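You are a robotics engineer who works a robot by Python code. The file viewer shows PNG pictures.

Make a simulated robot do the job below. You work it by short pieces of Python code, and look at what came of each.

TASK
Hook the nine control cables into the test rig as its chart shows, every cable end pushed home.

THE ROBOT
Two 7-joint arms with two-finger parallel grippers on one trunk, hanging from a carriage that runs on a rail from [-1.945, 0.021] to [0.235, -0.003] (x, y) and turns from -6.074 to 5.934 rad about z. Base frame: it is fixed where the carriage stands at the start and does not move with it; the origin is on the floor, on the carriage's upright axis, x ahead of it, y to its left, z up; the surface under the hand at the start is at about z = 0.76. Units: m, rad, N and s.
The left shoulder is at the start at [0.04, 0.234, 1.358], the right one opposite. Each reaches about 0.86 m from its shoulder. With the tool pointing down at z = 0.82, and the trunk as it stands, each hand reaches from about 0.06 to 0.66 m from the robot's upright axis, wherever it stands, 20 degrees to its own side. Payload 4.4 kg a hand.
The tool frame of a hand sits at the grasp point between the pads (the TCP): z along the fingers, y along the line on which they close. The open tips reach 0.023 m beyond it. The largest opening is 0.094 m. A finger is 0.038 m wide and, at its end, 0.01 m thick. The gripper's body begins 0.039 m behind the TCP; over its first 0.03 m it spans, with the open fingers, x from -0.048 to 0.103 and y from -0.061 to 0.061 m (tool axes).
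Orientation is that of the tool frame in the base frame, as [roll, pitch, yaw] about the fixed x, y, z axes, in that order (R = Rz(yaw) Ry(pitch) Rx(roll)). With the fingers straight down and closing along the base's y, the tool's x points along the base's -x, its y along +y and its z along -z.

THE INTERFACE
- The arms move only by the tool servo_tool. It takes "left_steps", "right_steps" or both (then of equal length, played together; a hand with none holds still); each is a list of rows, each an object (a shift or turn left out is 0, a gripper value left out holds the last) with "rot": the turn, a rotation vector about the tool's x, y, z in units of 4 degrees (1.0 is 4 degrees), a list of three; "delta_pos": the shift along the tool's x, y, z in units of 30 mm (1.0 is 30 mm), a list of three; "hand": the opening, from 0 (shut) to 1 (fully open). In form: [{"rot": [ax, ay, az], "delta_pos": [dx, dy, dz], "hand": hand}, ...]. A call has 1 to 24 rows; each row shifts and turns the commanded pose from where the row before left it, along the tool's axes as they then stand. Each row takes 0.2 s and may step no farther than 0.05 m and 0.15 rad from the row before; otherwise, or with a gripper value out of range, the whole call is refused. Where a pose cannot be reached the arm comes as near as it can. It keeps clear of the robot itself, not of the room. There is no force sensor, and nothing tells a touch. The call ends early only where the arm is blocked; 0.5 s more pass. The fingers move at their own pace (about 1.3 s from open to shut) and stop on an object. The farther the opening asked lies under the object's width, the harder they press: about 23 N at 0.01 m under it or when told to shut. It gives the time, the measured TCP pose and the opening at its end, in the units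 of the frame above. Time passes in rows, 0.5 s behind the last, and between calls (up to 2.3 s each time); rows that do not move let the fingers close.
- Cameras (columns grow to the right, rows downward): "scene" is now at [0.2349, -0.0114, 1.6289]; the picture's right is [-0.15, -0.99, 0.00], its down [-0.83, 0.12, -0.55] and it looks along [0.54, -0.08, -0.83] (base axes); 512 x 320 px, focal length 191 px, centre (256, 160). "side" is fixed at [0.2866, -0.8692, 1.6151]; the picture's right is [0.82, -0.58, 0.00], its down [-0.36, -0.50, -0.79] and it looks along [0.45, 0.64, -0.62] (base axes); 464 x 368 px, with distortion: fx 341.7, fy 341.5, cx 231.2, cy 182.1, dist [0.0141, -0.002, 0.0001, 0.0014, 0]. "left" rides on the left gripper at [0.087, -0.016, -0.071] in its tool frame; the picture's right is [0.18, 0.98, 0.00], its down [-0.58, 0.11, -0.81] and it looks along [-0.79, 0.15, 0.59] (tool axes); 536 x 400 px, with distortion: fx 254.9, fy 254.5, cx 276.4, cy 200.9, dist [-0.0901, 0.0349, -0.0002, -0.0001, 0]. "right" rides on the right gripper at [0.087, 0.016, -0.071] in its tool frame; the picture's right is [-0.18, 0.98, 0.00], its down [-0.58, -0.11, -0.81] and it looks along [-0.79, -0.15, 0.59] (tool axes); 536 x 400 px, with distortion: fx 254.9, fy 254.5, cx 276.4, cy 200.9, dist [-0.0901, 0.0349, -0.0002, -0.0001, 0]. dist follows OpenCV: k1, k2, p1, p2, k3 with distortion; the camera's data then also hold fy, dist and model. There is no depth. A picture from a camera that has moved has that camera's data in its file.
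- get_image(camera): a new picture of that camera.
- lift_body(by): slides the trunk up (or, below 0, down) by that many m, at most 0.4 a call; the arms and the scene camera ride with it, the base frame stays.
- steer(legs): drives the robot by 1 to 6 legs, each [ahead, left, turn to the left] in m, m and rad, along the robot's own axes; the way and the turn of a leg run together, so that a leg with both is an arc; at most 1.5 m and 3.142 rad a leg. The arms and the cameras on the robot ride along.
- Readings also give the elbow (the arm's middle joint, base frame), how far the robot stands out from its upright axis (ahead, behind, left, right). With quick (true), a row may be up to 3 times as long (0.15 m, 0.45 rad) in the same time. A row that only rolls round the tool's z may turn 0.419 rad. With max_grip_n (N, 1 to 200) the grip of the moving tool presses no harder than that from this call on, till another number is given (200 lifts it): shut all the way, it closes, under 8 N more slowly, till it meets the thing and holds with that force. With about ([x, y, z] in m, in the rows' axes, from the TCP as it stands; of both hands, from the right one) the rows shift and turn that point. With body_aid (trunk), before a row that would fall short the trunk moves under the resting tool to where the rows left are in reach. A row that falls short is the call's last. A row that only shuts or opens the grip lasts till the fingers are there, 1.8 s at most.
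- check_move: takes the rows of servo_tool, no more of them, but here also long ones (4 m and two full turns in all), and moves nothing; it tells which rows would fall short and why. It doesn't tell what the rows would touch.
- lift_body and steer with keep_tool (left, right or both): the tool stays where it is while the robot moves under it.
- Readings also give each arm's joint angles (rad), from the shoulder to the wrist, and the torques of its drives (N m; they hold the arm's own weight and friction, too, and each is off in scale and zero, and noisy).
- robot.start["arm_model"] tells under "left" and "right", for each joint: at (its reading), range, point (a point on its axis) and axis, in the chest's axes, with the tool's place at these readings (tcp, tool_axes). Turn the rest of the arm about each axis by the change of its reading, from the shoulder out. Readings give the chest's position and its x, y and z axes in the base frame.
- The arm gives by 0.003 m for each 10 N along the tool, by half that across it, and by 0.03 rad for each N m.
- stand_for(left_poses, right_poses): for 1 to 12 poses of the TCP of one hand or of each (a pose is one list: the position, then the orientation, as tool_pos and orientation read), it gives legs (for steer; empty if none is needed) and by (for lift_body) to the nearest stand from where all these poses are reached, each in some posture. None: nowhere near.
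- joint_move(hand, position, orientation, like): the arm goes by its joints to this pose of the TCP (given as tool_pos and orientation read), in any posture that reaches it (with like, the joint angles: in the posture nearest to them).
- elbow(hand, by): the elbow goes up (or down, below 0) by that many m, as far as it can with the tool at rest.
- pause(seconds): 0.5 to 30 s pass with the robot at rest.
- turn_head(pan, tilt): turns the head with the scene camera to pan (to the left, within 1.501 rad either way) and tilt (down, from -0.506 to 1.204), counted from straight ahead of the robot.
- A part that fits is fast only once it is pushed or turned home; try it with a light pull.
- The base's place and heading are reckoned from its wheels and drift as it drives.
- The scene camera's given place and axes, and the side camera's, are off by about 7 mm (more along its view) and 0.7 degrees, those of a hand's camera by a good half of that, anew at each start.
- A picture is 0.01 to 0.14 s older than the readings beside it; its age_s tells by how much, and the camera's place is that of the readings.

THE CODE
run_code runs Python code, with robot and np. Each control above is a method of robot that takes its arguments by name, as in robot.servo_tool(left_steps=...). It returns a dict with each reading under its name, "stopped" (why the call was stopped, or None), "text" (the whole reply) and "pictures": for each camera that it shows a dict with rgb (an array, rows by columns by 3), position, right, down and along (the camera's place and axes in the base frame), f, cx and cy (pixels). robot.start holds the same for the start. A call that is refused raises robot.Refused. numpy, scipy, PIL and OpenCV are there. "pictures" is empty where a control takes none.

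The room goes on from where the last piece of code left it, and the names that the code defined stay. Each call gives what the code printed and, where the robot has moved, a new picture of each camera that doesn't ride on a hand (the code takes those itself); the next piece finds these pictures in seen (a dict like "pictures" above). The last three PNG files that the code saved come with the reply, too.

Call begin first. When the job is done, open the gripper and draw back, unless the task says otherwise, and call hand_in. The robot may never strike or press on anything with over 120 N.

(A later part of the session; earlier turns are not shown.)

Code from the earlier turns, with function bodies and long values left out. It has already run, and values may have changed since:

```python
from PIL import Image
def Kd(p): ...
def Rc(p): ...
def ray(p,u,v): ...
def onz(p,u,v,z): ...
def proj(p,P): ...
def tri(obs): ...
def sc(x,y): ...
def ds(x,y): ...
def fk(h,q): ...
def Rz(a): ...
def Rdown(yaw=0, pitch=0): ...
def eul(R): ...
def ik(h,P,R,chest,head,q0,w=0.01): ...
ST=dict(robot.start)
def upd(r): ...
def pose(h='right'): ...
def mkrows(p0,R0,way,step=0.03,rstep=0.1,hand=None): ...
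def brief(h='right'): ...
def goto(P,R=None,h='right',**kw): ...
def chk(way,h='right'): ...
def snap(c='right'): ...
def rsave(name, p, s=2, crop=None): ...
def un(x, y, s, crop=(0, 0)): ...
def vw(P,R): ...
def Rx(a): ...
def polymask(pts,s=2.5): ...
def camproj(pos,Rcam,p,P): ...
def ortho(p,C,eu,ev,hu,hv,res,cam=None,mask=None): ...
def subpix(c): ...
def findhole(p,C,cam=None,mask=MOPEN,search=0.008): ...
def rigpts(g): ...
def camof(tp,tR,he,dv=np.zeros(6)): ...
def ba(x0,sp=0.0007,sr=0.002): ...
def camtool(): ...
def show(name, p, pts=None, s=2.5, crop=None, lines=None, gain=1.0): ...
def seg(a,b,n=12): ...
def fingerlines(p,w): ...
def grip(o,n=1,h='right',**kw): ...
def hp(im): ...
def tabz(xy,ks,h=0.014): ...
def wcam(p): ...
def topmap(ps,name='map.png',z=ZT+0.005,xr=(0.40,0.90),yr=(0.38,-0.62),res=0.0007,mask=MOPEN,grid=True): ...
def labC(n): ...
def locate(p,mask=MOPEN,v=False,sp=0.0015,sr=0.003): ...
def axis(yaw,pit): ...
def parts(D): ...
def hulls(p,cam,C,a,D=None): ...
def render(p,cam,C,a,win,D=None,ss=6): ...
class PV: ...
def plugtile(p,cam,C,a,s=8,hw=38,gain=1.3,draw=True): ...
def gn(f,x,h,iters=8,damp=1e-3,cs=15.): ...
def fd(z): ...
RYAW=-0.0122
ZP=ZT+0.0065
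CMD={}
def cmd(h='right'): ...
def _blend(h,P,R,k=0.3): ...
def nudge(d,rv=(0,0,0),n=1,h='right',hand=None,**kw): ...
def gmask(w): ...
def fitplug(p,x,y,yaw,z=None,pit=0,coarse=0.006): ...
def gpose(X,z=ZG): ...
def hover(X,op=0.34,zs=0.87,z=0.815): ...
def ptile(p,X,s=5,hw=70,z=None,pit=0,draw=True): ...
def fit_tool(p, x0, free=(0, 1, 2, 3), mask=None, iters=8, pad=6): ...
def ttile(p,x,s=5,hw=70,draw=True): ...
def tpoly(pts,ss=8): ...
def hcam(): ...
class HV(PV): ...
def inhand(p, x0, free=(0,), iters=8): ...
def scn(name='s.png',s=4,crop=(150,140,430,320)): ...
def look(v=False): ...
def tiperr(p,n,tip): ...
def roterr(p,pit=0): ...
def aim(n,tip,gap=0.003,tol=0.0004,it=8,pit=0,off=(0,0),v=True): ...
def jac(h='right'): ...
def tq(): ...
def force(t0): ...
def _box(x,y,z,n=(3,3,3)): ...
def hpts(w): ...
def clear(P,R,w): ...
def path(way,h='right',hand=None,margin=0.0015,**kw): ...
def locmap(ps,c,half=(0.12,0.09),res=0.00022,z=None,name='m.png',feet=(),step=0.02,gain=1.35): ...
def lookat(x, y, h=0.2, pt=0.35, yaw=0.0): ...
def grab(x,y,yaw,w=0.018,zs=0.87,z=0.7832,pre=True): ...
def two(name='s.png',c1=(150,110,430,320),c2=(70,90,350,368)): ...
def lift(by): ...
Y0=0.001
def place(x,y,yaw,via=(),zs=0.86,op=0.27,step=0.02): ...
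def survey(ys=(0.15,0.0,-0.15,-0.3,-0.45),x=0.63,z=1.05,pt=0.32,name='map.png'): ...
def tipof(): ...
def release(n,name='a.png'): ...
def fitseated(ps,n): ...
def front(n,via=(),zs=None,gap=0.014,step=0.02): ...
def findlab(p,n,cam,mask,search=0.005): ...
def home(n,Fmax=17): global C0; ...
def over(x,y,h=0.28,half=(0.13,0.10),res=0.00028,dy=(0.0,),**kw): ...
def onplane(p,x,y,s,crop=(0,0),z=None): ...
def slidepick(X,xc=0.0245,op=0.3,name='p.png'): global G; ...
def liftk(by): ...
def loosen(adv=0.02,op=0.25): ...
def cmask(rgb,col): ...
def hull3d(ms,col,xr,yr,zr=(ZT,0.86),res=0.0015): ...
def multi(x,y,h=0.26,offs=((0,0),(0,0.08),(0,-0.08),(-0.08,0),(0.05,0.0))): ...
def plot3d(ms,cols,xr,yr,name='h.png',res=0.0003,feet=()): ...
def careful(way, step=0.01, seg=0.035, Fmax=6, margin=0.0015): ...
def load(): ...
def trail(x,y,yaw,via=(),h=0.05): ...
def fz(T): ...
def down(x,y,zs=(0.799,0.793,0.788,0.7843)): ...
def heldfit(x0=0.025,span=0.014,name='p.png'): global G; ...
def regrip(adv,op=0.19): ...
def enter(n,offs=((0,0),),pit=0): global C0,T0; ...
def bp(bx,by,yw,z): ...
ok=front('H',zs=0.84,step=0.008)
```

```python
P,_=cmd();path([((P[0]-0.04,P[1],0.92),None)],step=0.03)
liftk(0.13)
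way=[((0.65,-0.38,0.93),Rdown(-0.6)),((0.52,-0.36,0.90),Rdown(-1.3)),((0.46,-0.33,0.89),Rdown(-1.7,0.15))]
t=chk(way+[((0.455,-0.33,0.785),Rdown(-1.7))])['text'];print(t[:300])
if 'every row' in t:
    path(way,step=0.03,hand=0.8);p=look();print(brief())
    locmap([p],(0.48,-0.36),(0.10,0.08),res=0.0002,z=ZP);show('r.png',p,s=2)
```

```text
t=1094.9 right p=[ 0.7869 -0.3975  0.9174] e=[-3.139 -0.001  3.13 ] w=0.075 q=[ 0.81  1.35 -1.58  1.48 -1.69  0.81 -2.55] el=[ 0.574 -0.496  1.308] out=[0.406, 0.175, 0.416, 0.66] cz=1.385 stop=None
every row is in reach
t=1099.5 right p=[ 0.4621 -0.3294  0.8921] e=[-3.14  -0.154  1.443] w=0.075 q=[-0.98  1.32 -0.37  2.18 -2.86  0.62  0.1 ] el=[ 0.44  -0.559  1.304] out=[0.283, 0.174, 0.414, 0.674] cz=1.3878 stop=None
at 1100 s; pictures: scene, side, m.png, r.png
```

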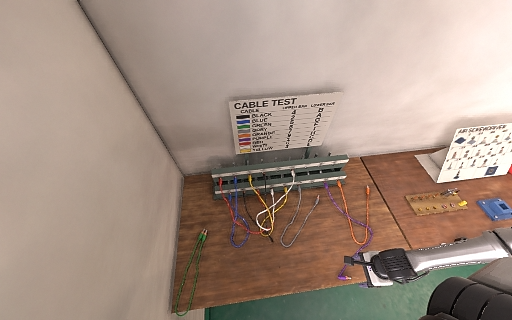

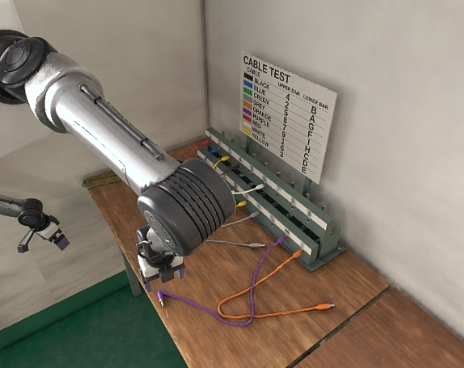

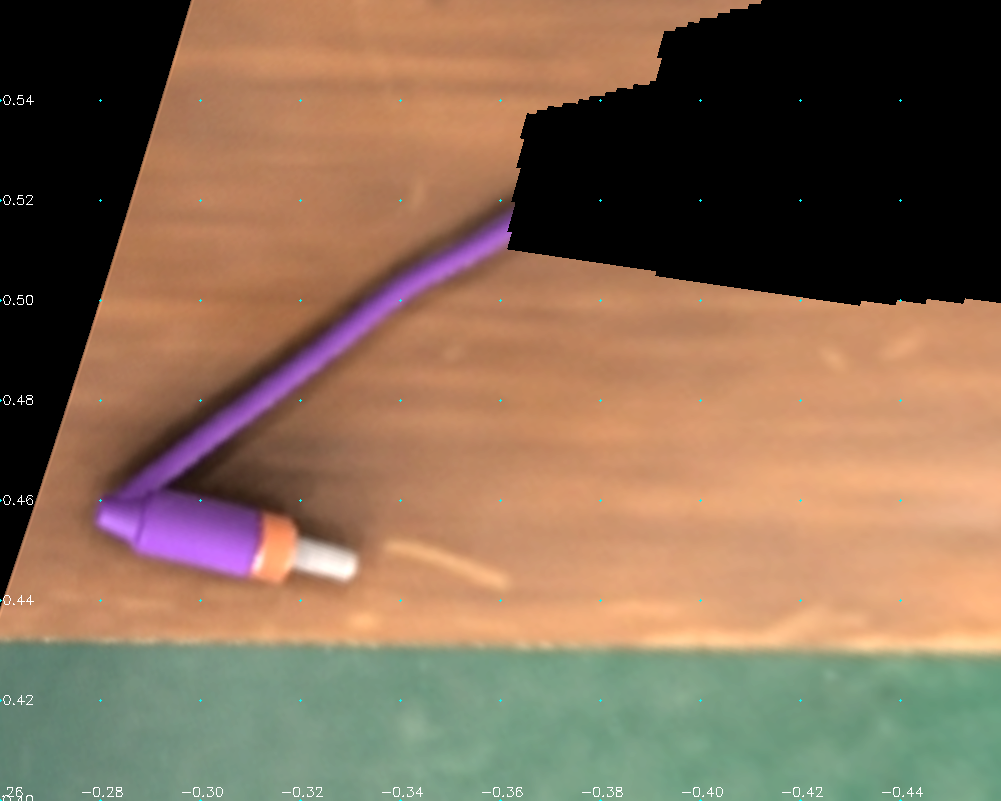

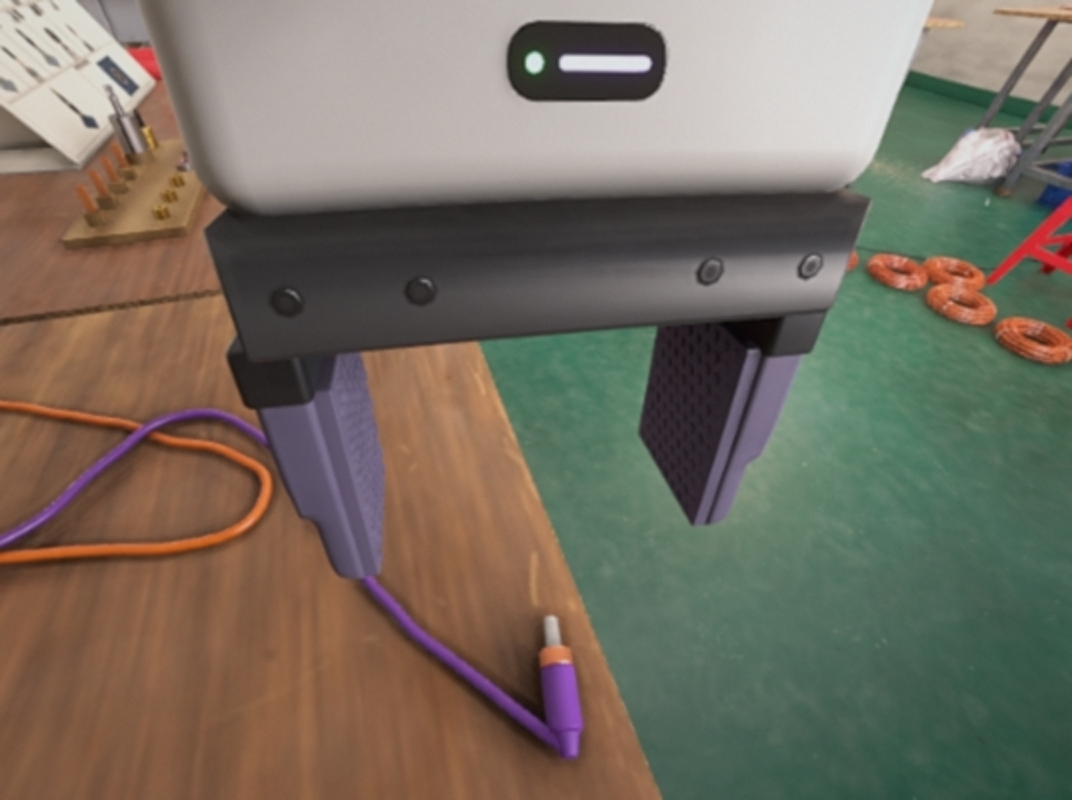

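```python
X,s=fitplug(p,0.450,-0.318,-1.76);print(X,s)
a=axis(X[2],0);n=np.array([-a[1],a[0],0]);Pg=np.array([X[0],X[1],0])+a*0.0065-n*Y0
way=[((Pg[0],Pg[1],0.86),Rdown(X[2])),((Pg[0],Pg[1],0.812),None)];t=chk(way+[((Pg[0],Pg[1],0.784),None)])['text'];print(t[:200])
if 'every row' in t:
    path(way,step=0.015,hand=0.22);p=look();print(brief())
    X,s=fitplug(p,*X);print(X,s);a=axis(X[2],0);n=np.array([-a[1],a[0],0]);Pg=np.array([X[0],X[1],0])+a*0.0065-n*Y0
    locmap([p],(0.46,-0.32),(0.06,0.045),res=0.00015,z=ZP,feet=[(Pg[0],Pg[1],X[2],0.0207)],step=0.01);show('r.png',p,s=4,crop=(190,190,370,400),gain=1.2)
```

```text
[ 0.4501 -0.3168 -1.7998] 11.13852753835255
every row is in reach
t=1101.4 right p=[ 0.4472 -0.3208  0.811 ] e=[-3.141  0.001  1.339] w=0.0204 q=[-0.72  1.02 -0.52  1.97 -2.83  0.85 -0.05] el=[ 0.374 -0.534  1.21 ] out=[0.284, 0.173, 0.414, 0.629] cz=1.3878 stop=None
[ 0.4488 -0.3168 -1.7881] 11.32139915196681
at 1101 s; pictures: scene, side, m.png, r.png
```

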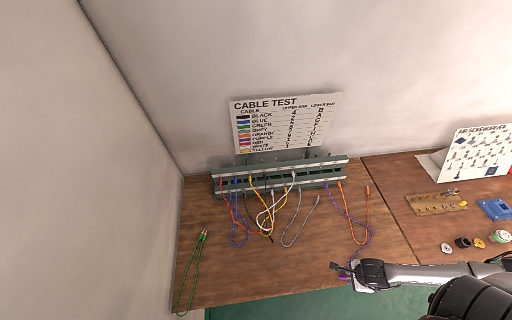

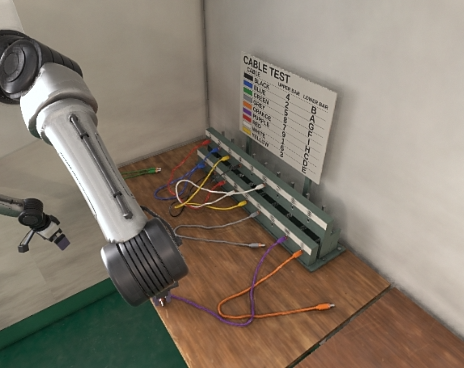

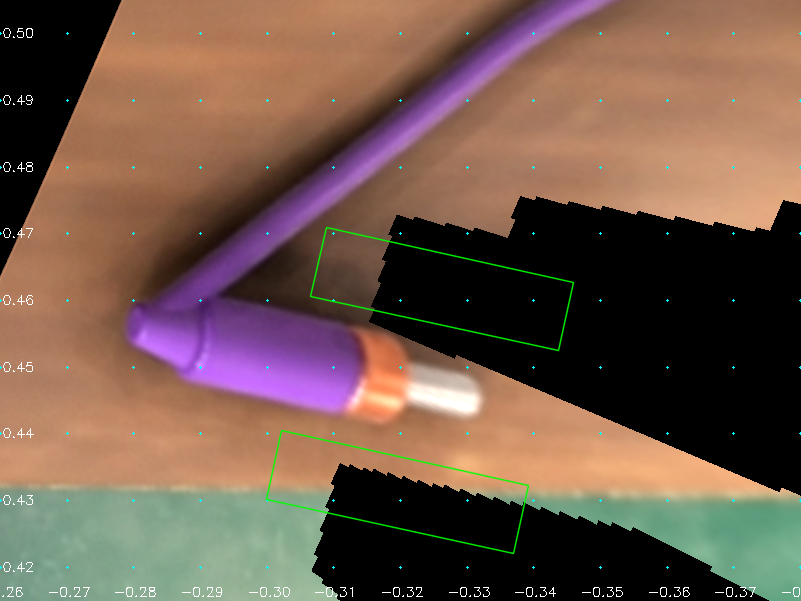

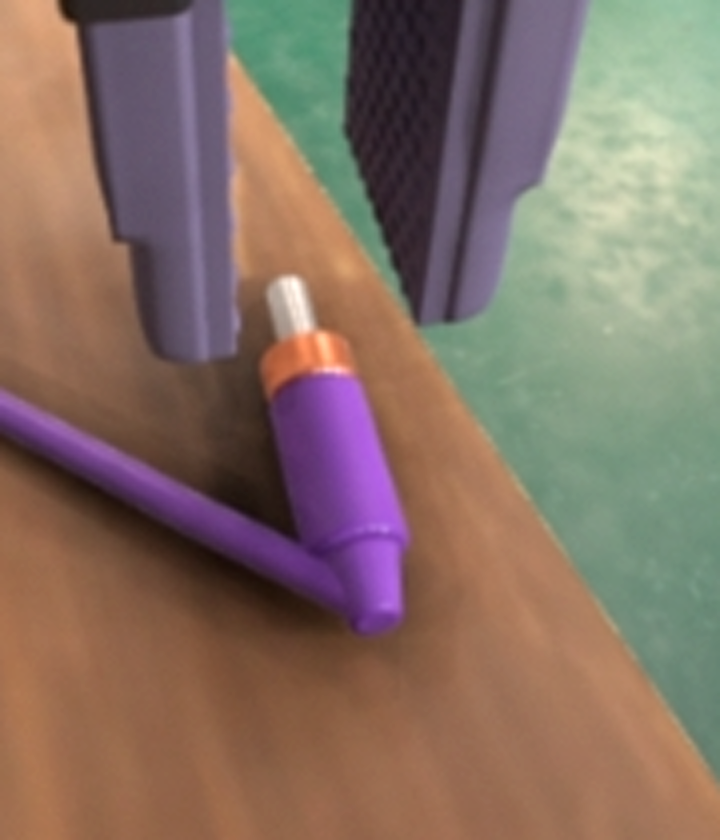

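```python
path([((Pg[0],Pg[1],0.803),Rdown(X[2]))],step=0.01);down(Pg[0],Pg[1]);print(grip(0,2))
way=[((Pg[0],Pg[1]+0.005,0.83),None),((0.49,-0.31,0.93),None),((0.585,-0.31,1.04),None),((0.62,-0.31,1.05),Rdown(-0.9)),((0.66,-0.30,1.03),Rdown(0))]
t=chk(way)['text'];print(t[:300])
if 'every row' in t and 0.010<ST['right_grip_width']<0.0135:
    path(way[:3],step=0.014,margin=-0.002);two('s.png',(220,110,450,320),(100,130,350,368));print(brief())
    path(way[3:],step=0.014);two('s2.png',(220,110,450,320),(100,130,350,368));print(brief());show('r.png',look(),s=2)
```

```text
0.0117
every row is in reach
t=1110.3 right p=[ 0.5839 -0.3119  1.0388] e=[-3.14   0.002  1.354] w=0.0117 q=[-0.65  1.98 -0.47  2.4  -2.42  0.61  0.4 ] el=[ 0.596 -0.478  1.482] out=[0.294, 0.172, 0.412, 0.666] cz=1.3902 stop=None
t=1114.4 right p=[ 0.6589 -0.3027  1.0317] e=[-3.141  0.003 -3.14 ] w=0.0117 q=[-0.91  2.27 -0.28  2.22 -2.34  0.33 -1.25] el=[ 0.664 -0.388  1.51 ] out=[0.333, 0.173, 0.413, 0.608] cz=1.3898 stop=None
at 1114 s; pictures: scene, side, s.png, s2.png, r.png
```

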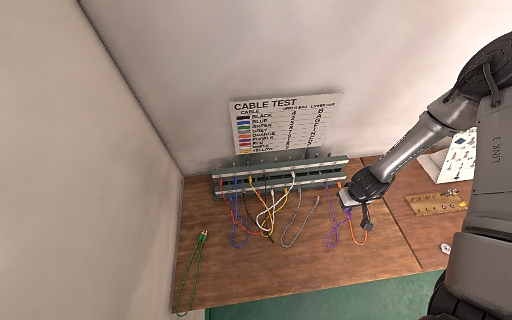

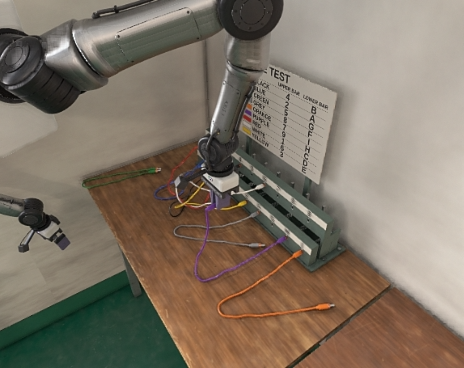

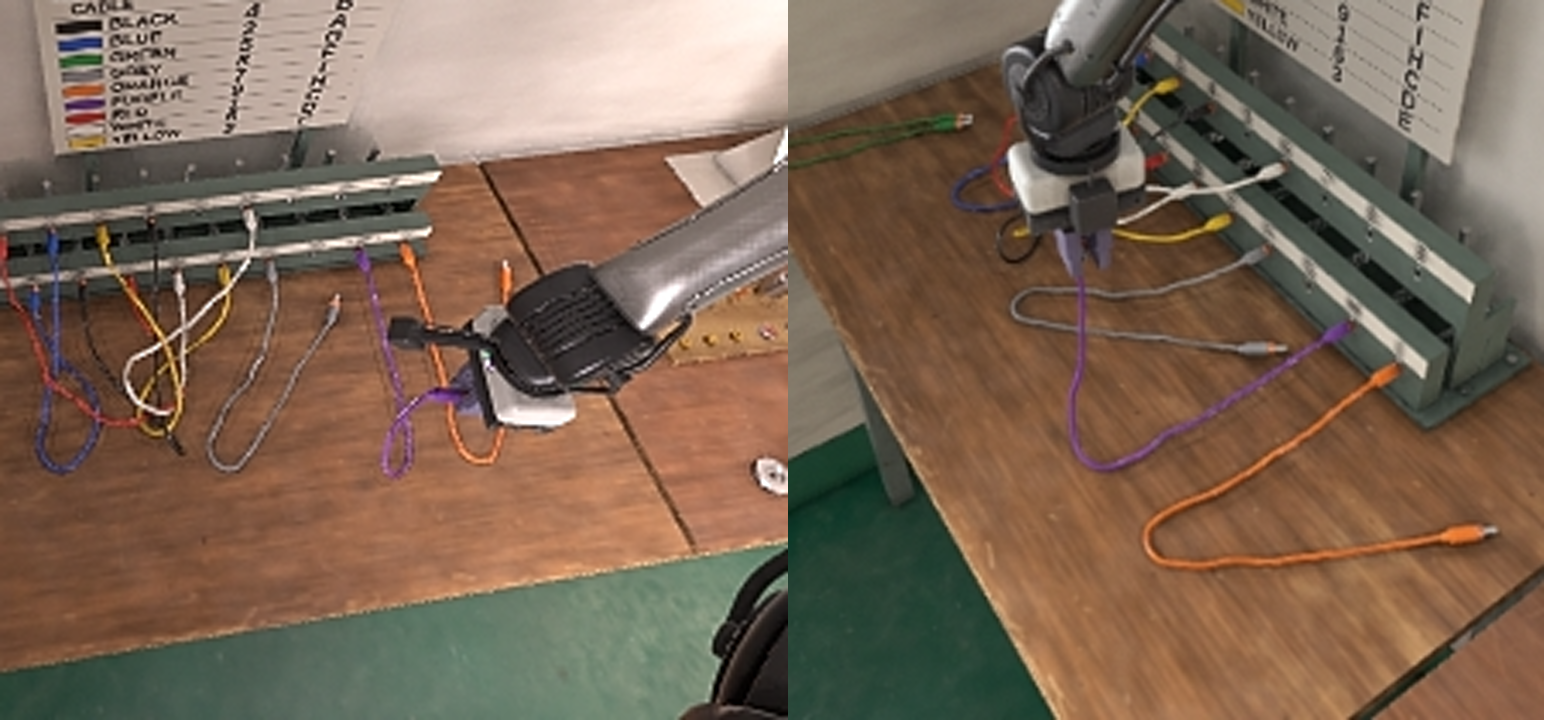

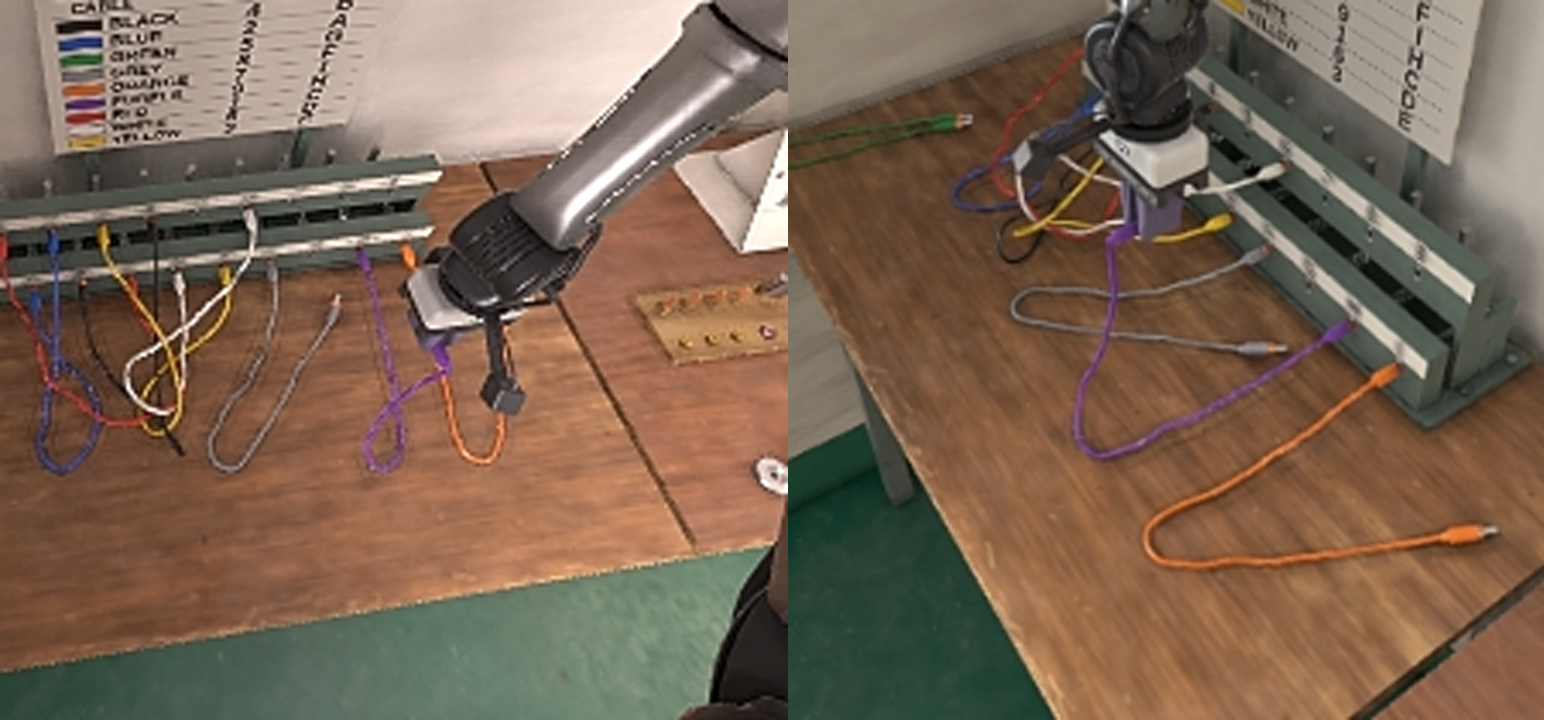

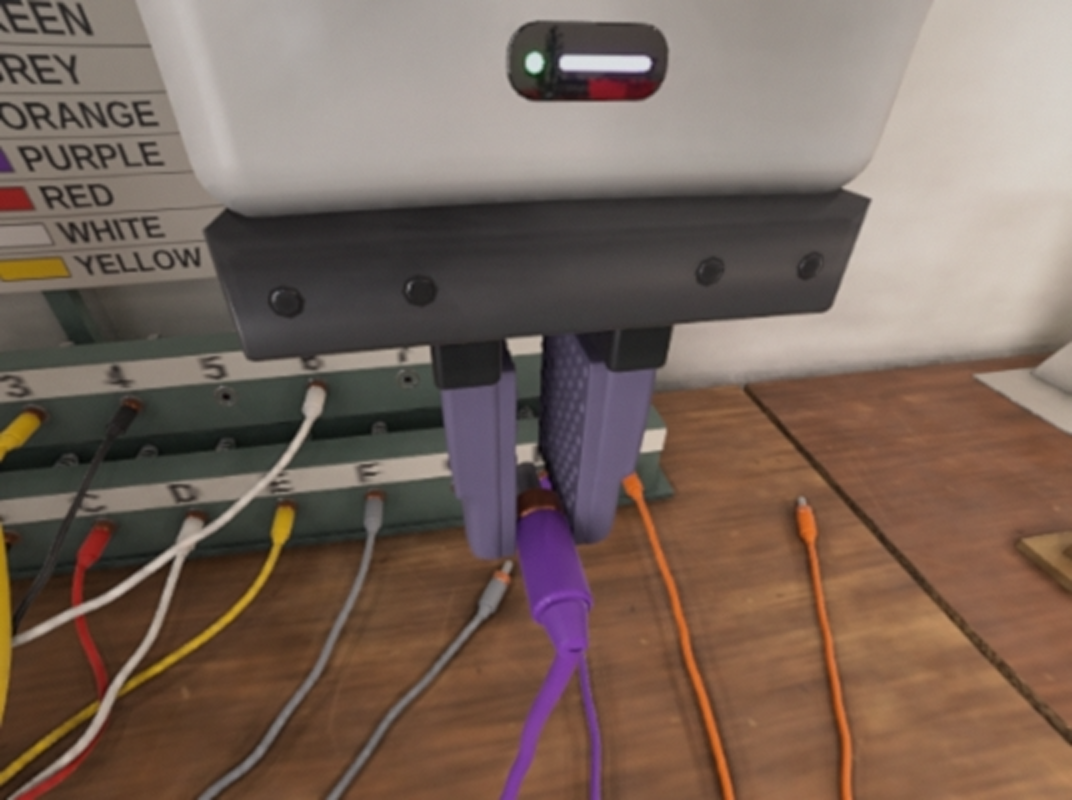

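```python
r=upd(robot.elbow(hand='right',by=-0.16));CMD.clear();print(brief())
path([((0.70,-0.29,0.93),Rdown(0))],step=0.012)
liftk(1.258-ST['chest position'][2])
path([((0.705,-0.288,0.82),Rdown(0))],step=0.012);p=look(True);print(brief())
locmap([p],(0.72,-0.29),(0.09,0.06),res=0.0002,z=ZP,feet=[(0.705,-0.288,0,0.02),(0.675,-0.288,0,0.02)]);two('s.png',(220,110,450,320),(100,130,350,368));show('r.png',p,s=2)
```

```text
t=1117.1 right p=[ 0.659  -0.3017  1.0334] e=[3.141 0.005 3.142] w=0.0117 q=[-0.16  1.59 -0.57  2.2  -2.04  0.99 -1.96] el=[ 0.528 -0.538  1.386] out=[0.332, 0.168, 0.408, 0.679] cz=1.4002 stop=None
t=1122.3 right p=[ 0.7004 -0.2894  0.9269] e=[ 3.141 -0.004  3.14 ] w=0.0117 q=[-0.03  1.53 -0.5   2.14 -1.91  1.16 -2.08] el=[ 0.532 -0.534  1.229] out=[0.373, 0.17, 0.41, 0.679] cz=1.2597 stop=None
loc LE L5 rms 0.02 dv [-0.9 -0.4 -1.4 -0.6  0.2  0.4] sd [0.79 0.5  0.68]
t=1124.4 right p=[ 0.7044 -0.2858  0.8203] e=[-3.141  0.     3.14 ] w=0.0117 q=[-0.02  1.26 -0.6   1.93 -2.12  1.15 -2.16] el=[ 0.524 -0.513  1.127] out=[0.377, 0.17, 0.41, 0.663] cz=1.2596 stop=None
at 1125 s; pictures: scene, side, m.png, s.png, r.png
```

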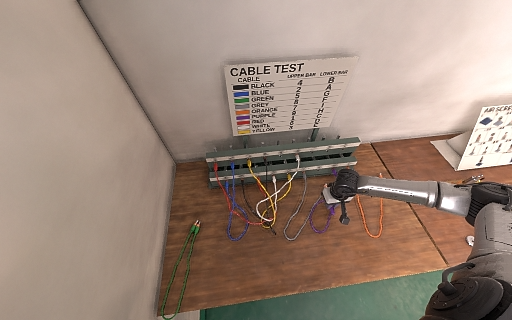

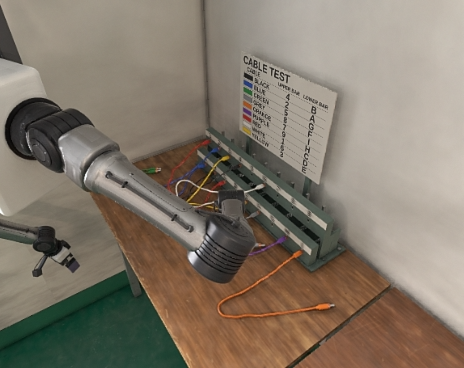

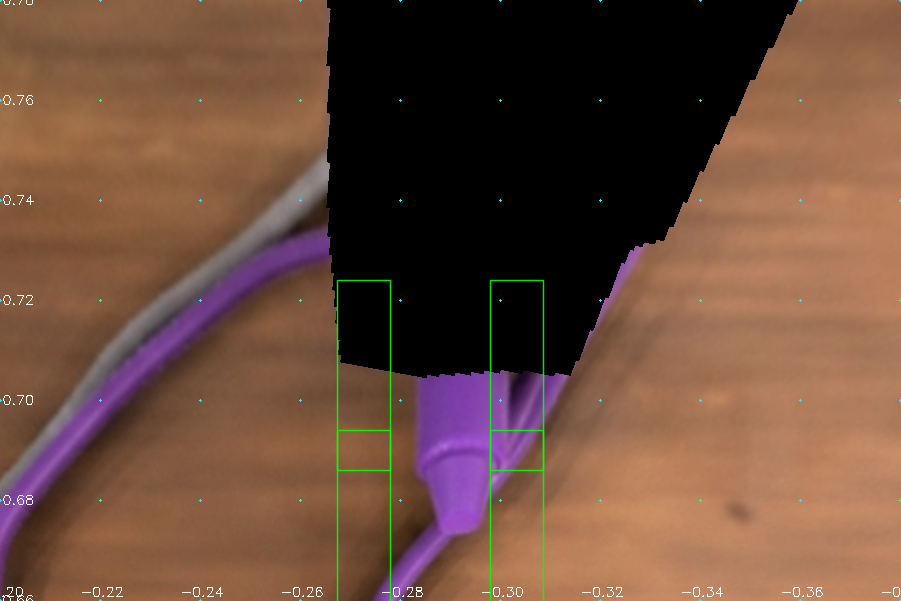

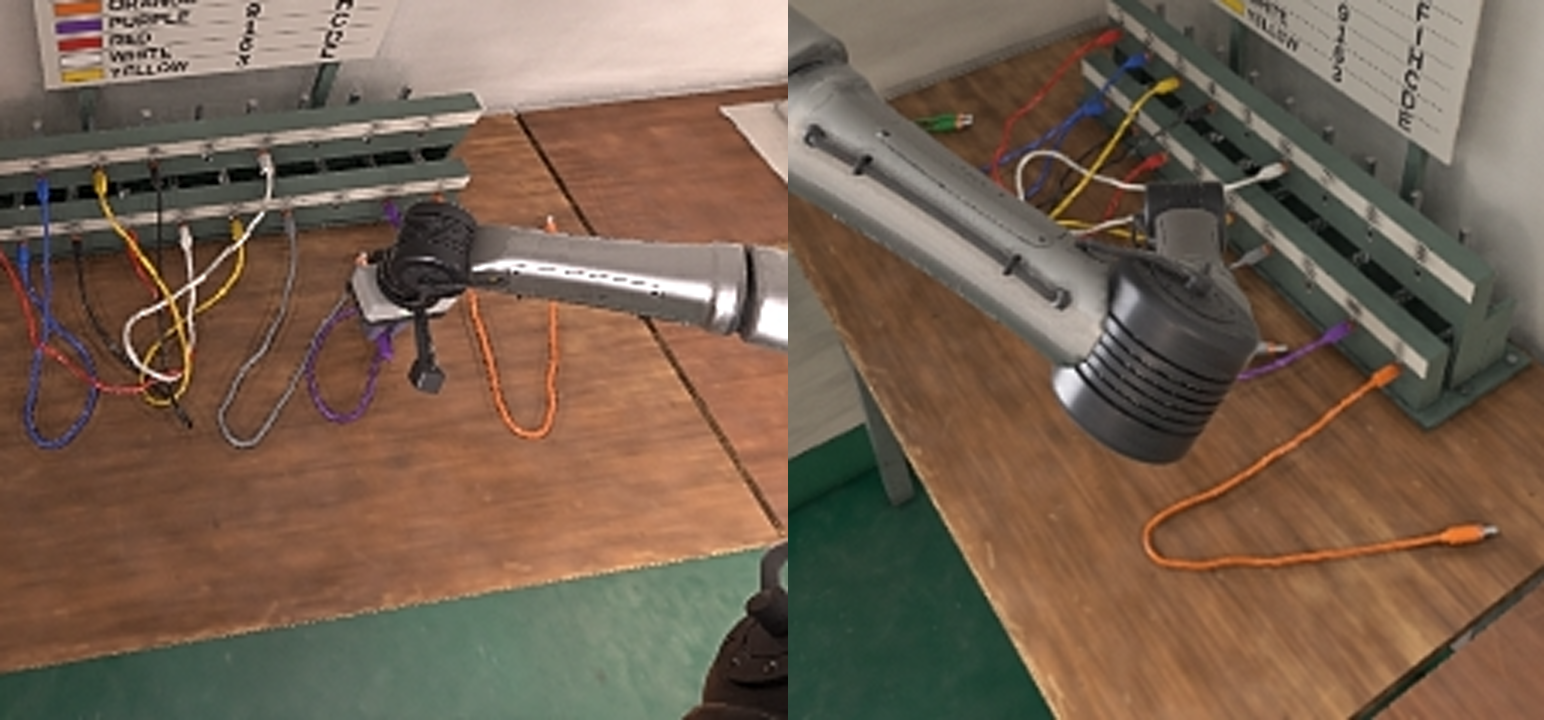

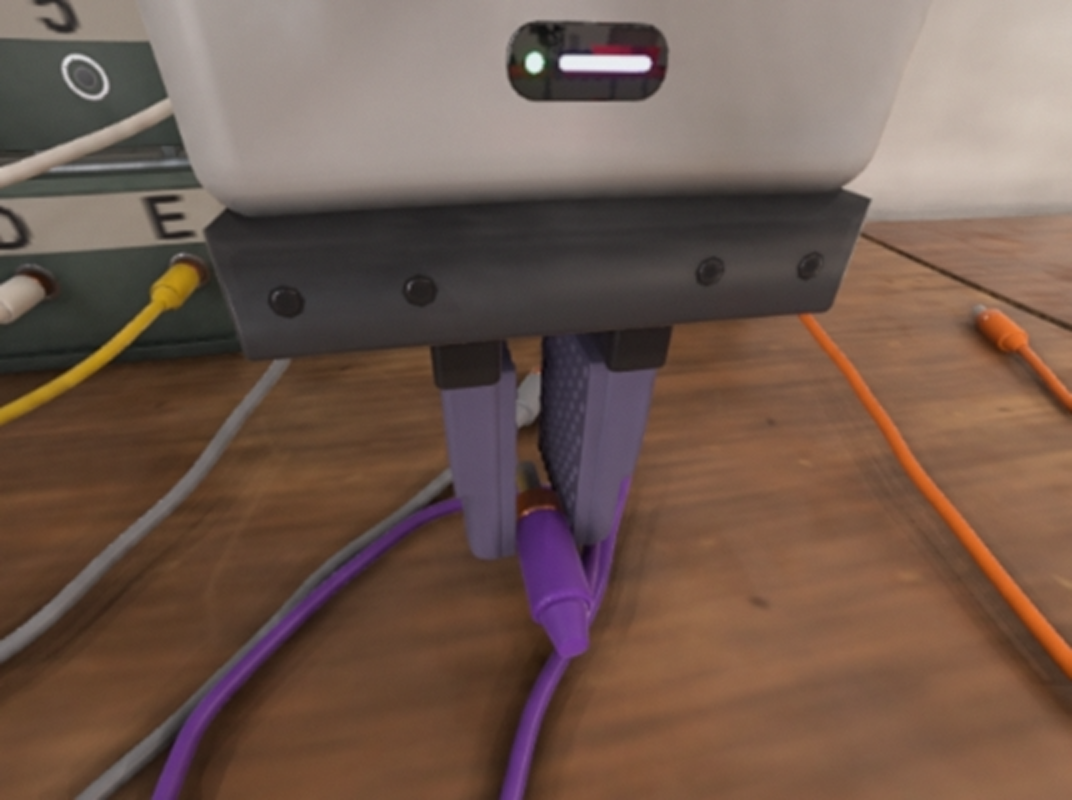

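```python
path([((0.70,-0.30,0.92),None),((0.70,-0.32,1.04),None),((0.79,-0.39,1.01),None),((0.815,-0.40,0.92),None)],step=0.014)
two('s.png',(220,110,450,320),(100,130,350,368))
path([((0.812,-0.40,0.86),None),((0.80,-0.398,0.822),None)],step=0.01);p=look(True);print(brief())
locmap([p],(0.79,-0.40),(0.09,0.06),res=0.0002,z=ZP,feet=[(0.80,-0.398,0,0.02),(0.77,-0.398,0,0.02)]);two('s2.png',(220,110,450,320),(100,130,350,368));show('r.png',p,s=2)
```

```text
loc LG G rms 0.03 dv [-1.9  1.   0.2 -0.1  0.2  0.9] sd [0.84 0.47 0.47]
t=1134.7 right p=[ 0.8    -0.3974  0.8197] e=[-3.141  0.     3.14 ] w=0.0117 q=[ 0.03  1.25 -0.46  1.51 -1.89  1.14 -2.64] el=[ 0.53  -0.506  1.127] out=[0.416, 0.172, 0.412, 0.666] cz=1.2559 stop=None
at 1135 s; pictures: scene, side, m.png, s2.png, r.png
```

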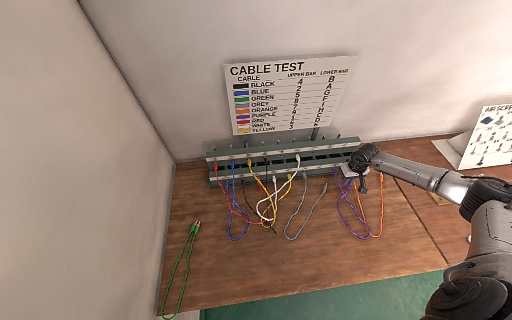

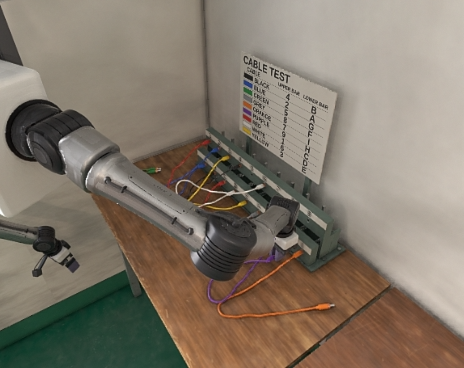

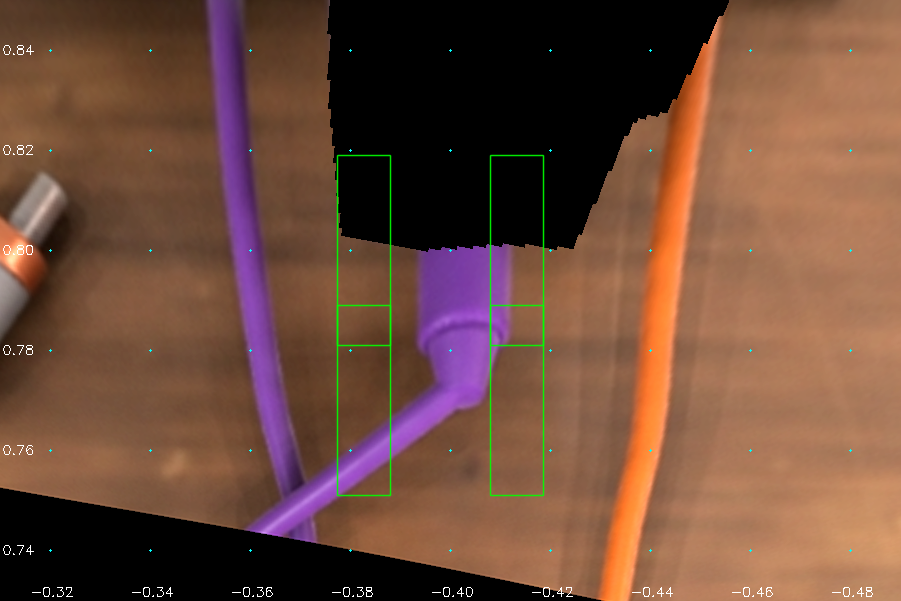

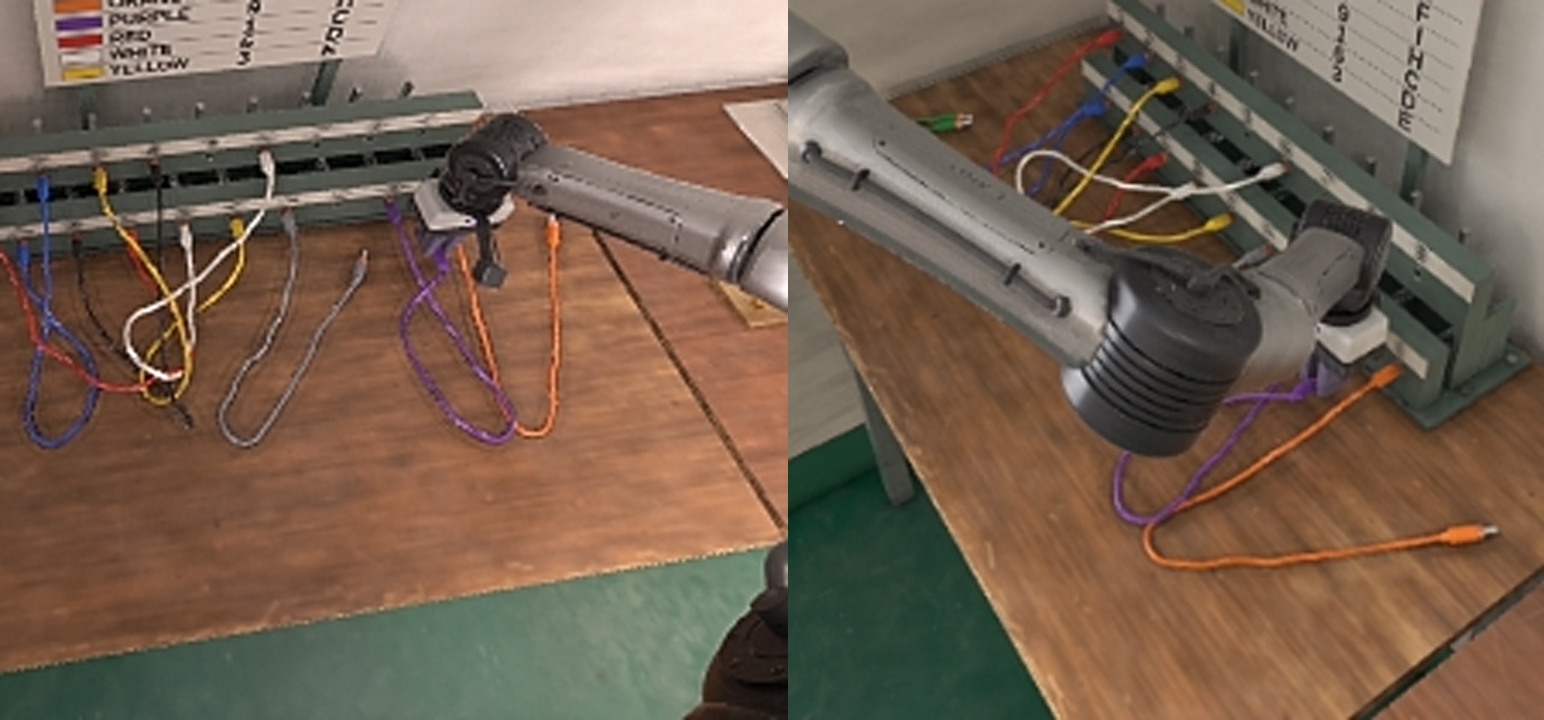

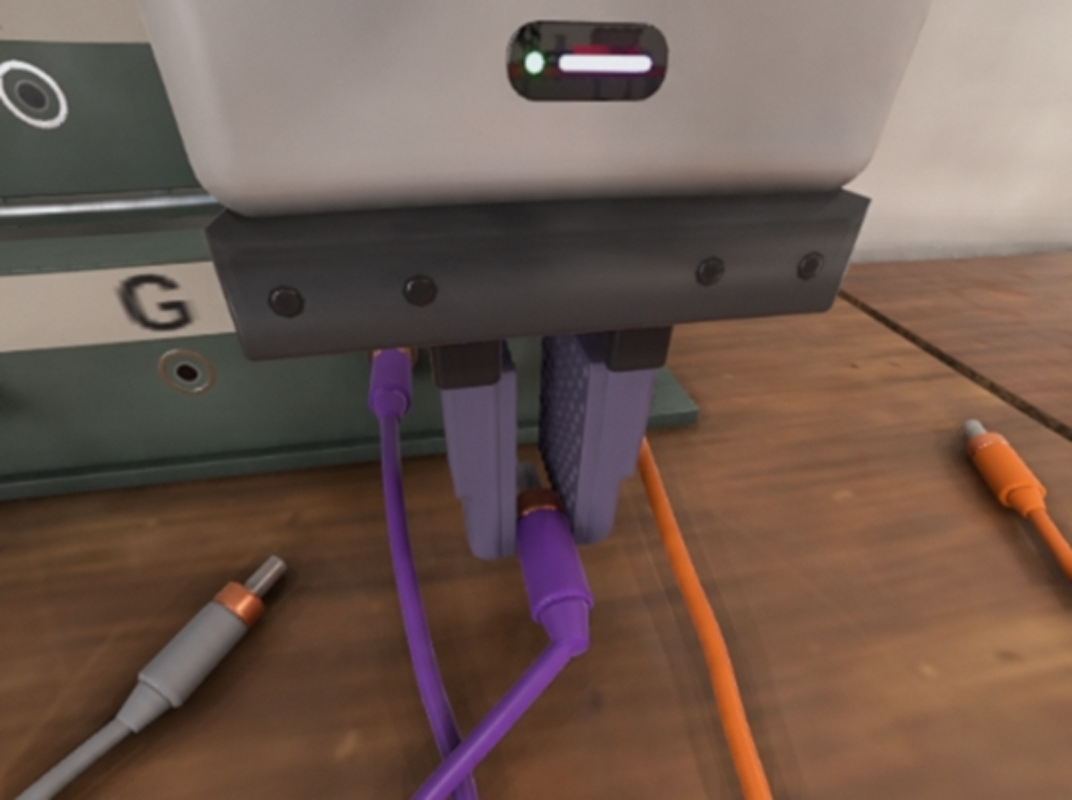

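```python
path([((0.795,-0.385,0.845),None),((0.775,-0.33,0.845),None),((0.745,-0.295,0.83),None),((0.725,-0.292,0.815),None)],step=0.01);p=look(True);print(brief())
locmap([p],(0.72,-0.29),(0.09,0.06),res=0.0002,z=ZP,feet=[(0.725,-0.292,0,0.02)]);two('s2.png',(220,110,450,320),(100,130,350,368));show('r.png',p,s=2)
```

```text
loc LE rms 0.0 dv [-0.2  0.2 -0.5 -0.3  0.2  0.2] sd [1.34 0.82 0.64]
t=1138.5 right p=[ 0.7252 -0.2906  0.8148] e=[3.141 0.    3.14 ] w=0.0117 q=[-0.04  1.2  -0.5   1.87 -2.11  1.21 -2.25] el=[ 0.52  -0.506  1.109] out=[0.39, 0.172, 0.411, 0.657] cz=1.2564 stop=None
at 1138 s; pictures: scene, side, m.png, s2.png, r.png
```

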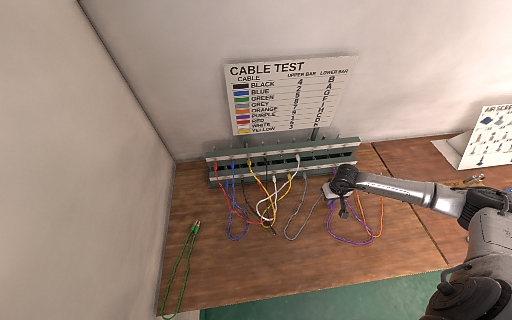

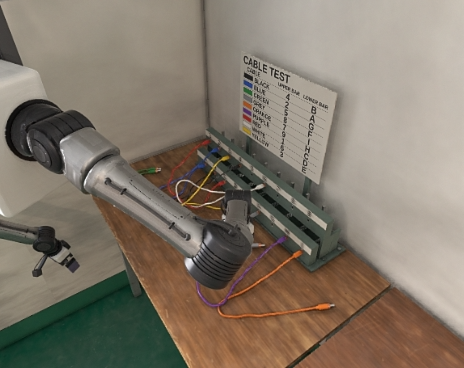

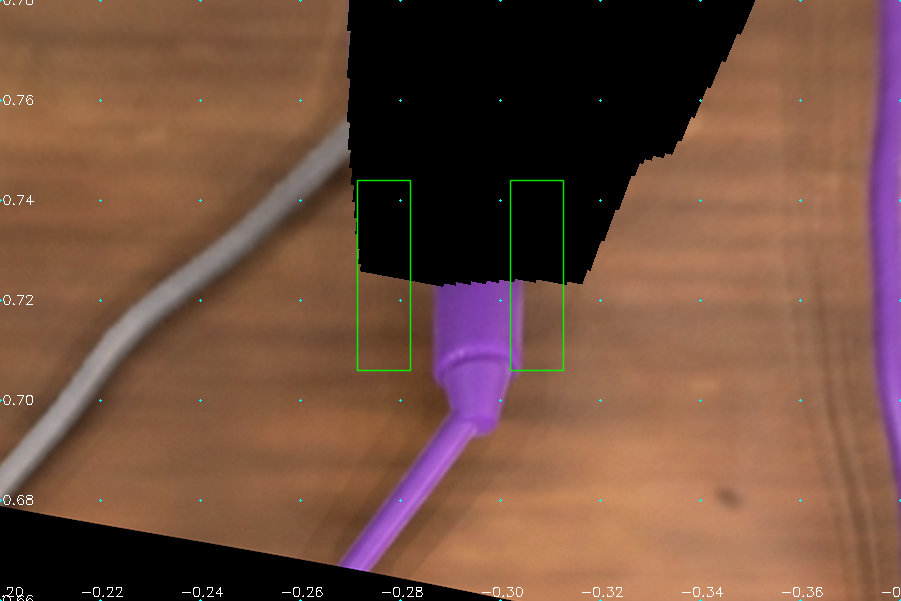

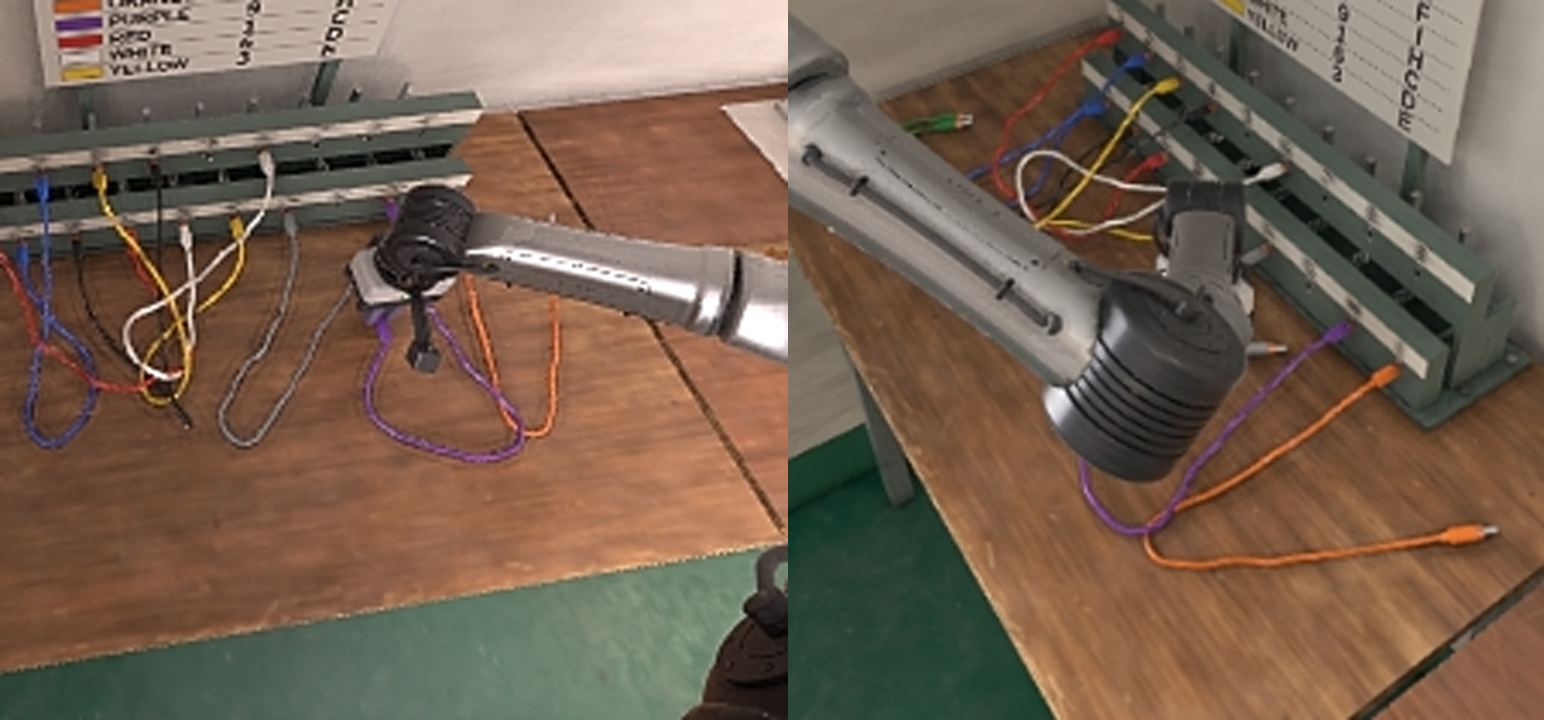

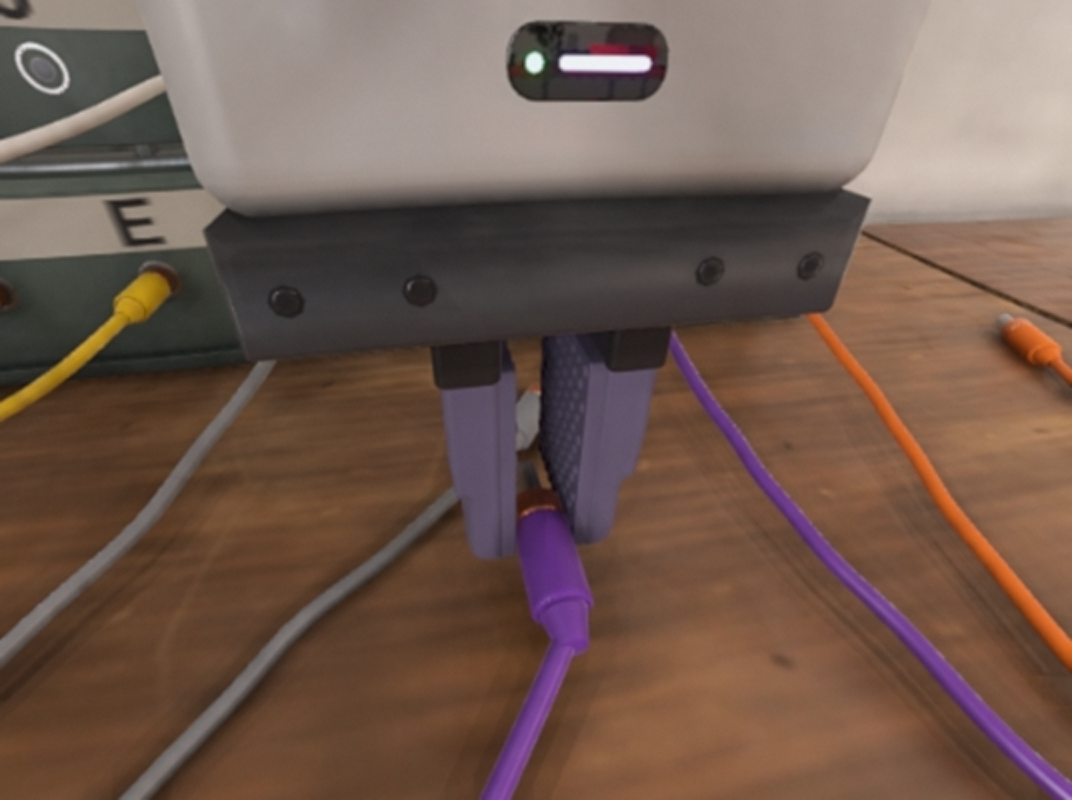

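```python
path([((0.725,-0.306,0.808),Rdown(-0.45))],step=0.008,margin=-0.002);down(0.725,-0.306)
p=look();a0=show(None,p,s=3,crop=(200,170,360,400),gain=1.4)
_,R=cmd();a=-R[:,0];grip(0.19,1);nudge(a*-0.022,n=3);p=look();a1=show(None,p,s=3,crop=(200,170,360,400),gain=1.4)
Image.fromarray(np.hstack([a0,a1])).save('r.png')
def xguess(p,xs=np.arange(0.004,0.045,0.003)):
    return sorted([(round(float(s),1),np.round(x[:4]*1e3,1).tolist()) for x,s in (fit_tool(p,[x0,Y0,ZP-p['vp'][2],0,0]) for x0 in xs)])[:5]
print(xguess(p))
```

```text
[(5.6, [19.6, 2.1, -19.5, 6.9]), (6.5, [19.1, 2.1, -19.0, -19.9]), (6.5, [22.0, 1.4, -21.8, -9.1]), (6.6, [17.4, 2.8, -17.4, -12.6]), (6.6, [17.6, 2.8, -17.6, -9.2])]
at 1145 s; pictures: scene, side, r.png
```

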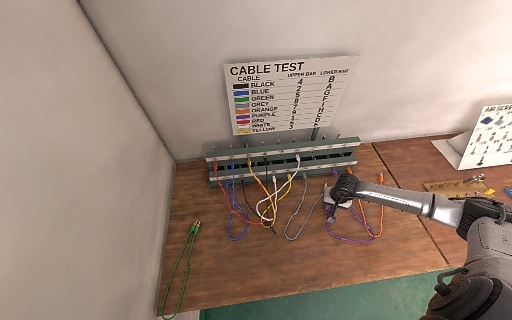

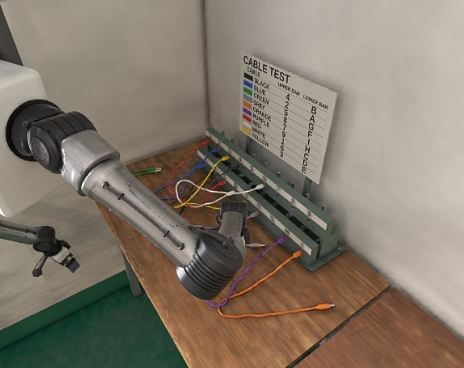

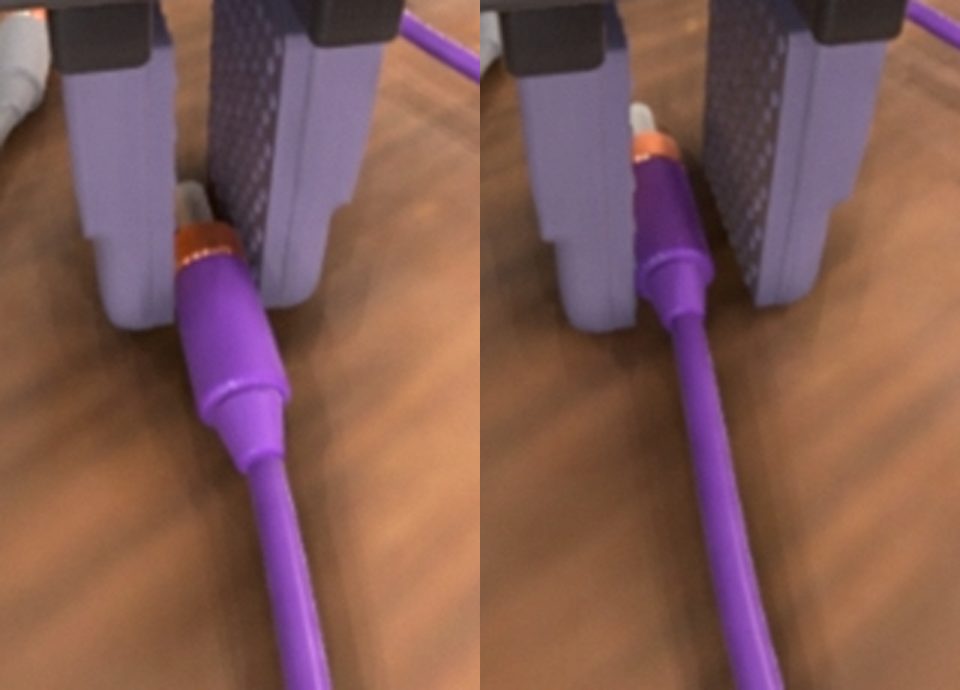

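```python
nudge(a*-0.008,n=2);p2=look();zr=ZP-p2['vp'][2]+0.0005;x,s=fit_tool(p2,[0.024,0.0028,zr,0,0]);print((x*1e3).round(2),s,zr)
grip(0,2);G=heldfit(0.024,0.0)
```

```text
[ 22.44   3.5  -15.2  -12.94   0.  ] 5.464157440545 -0.015612117082109245
[(np.float64(23.8), np.float64(4.7))] zr -14.47 w 0.0121
at 1146 s; pictures: scene, side, p.png
```

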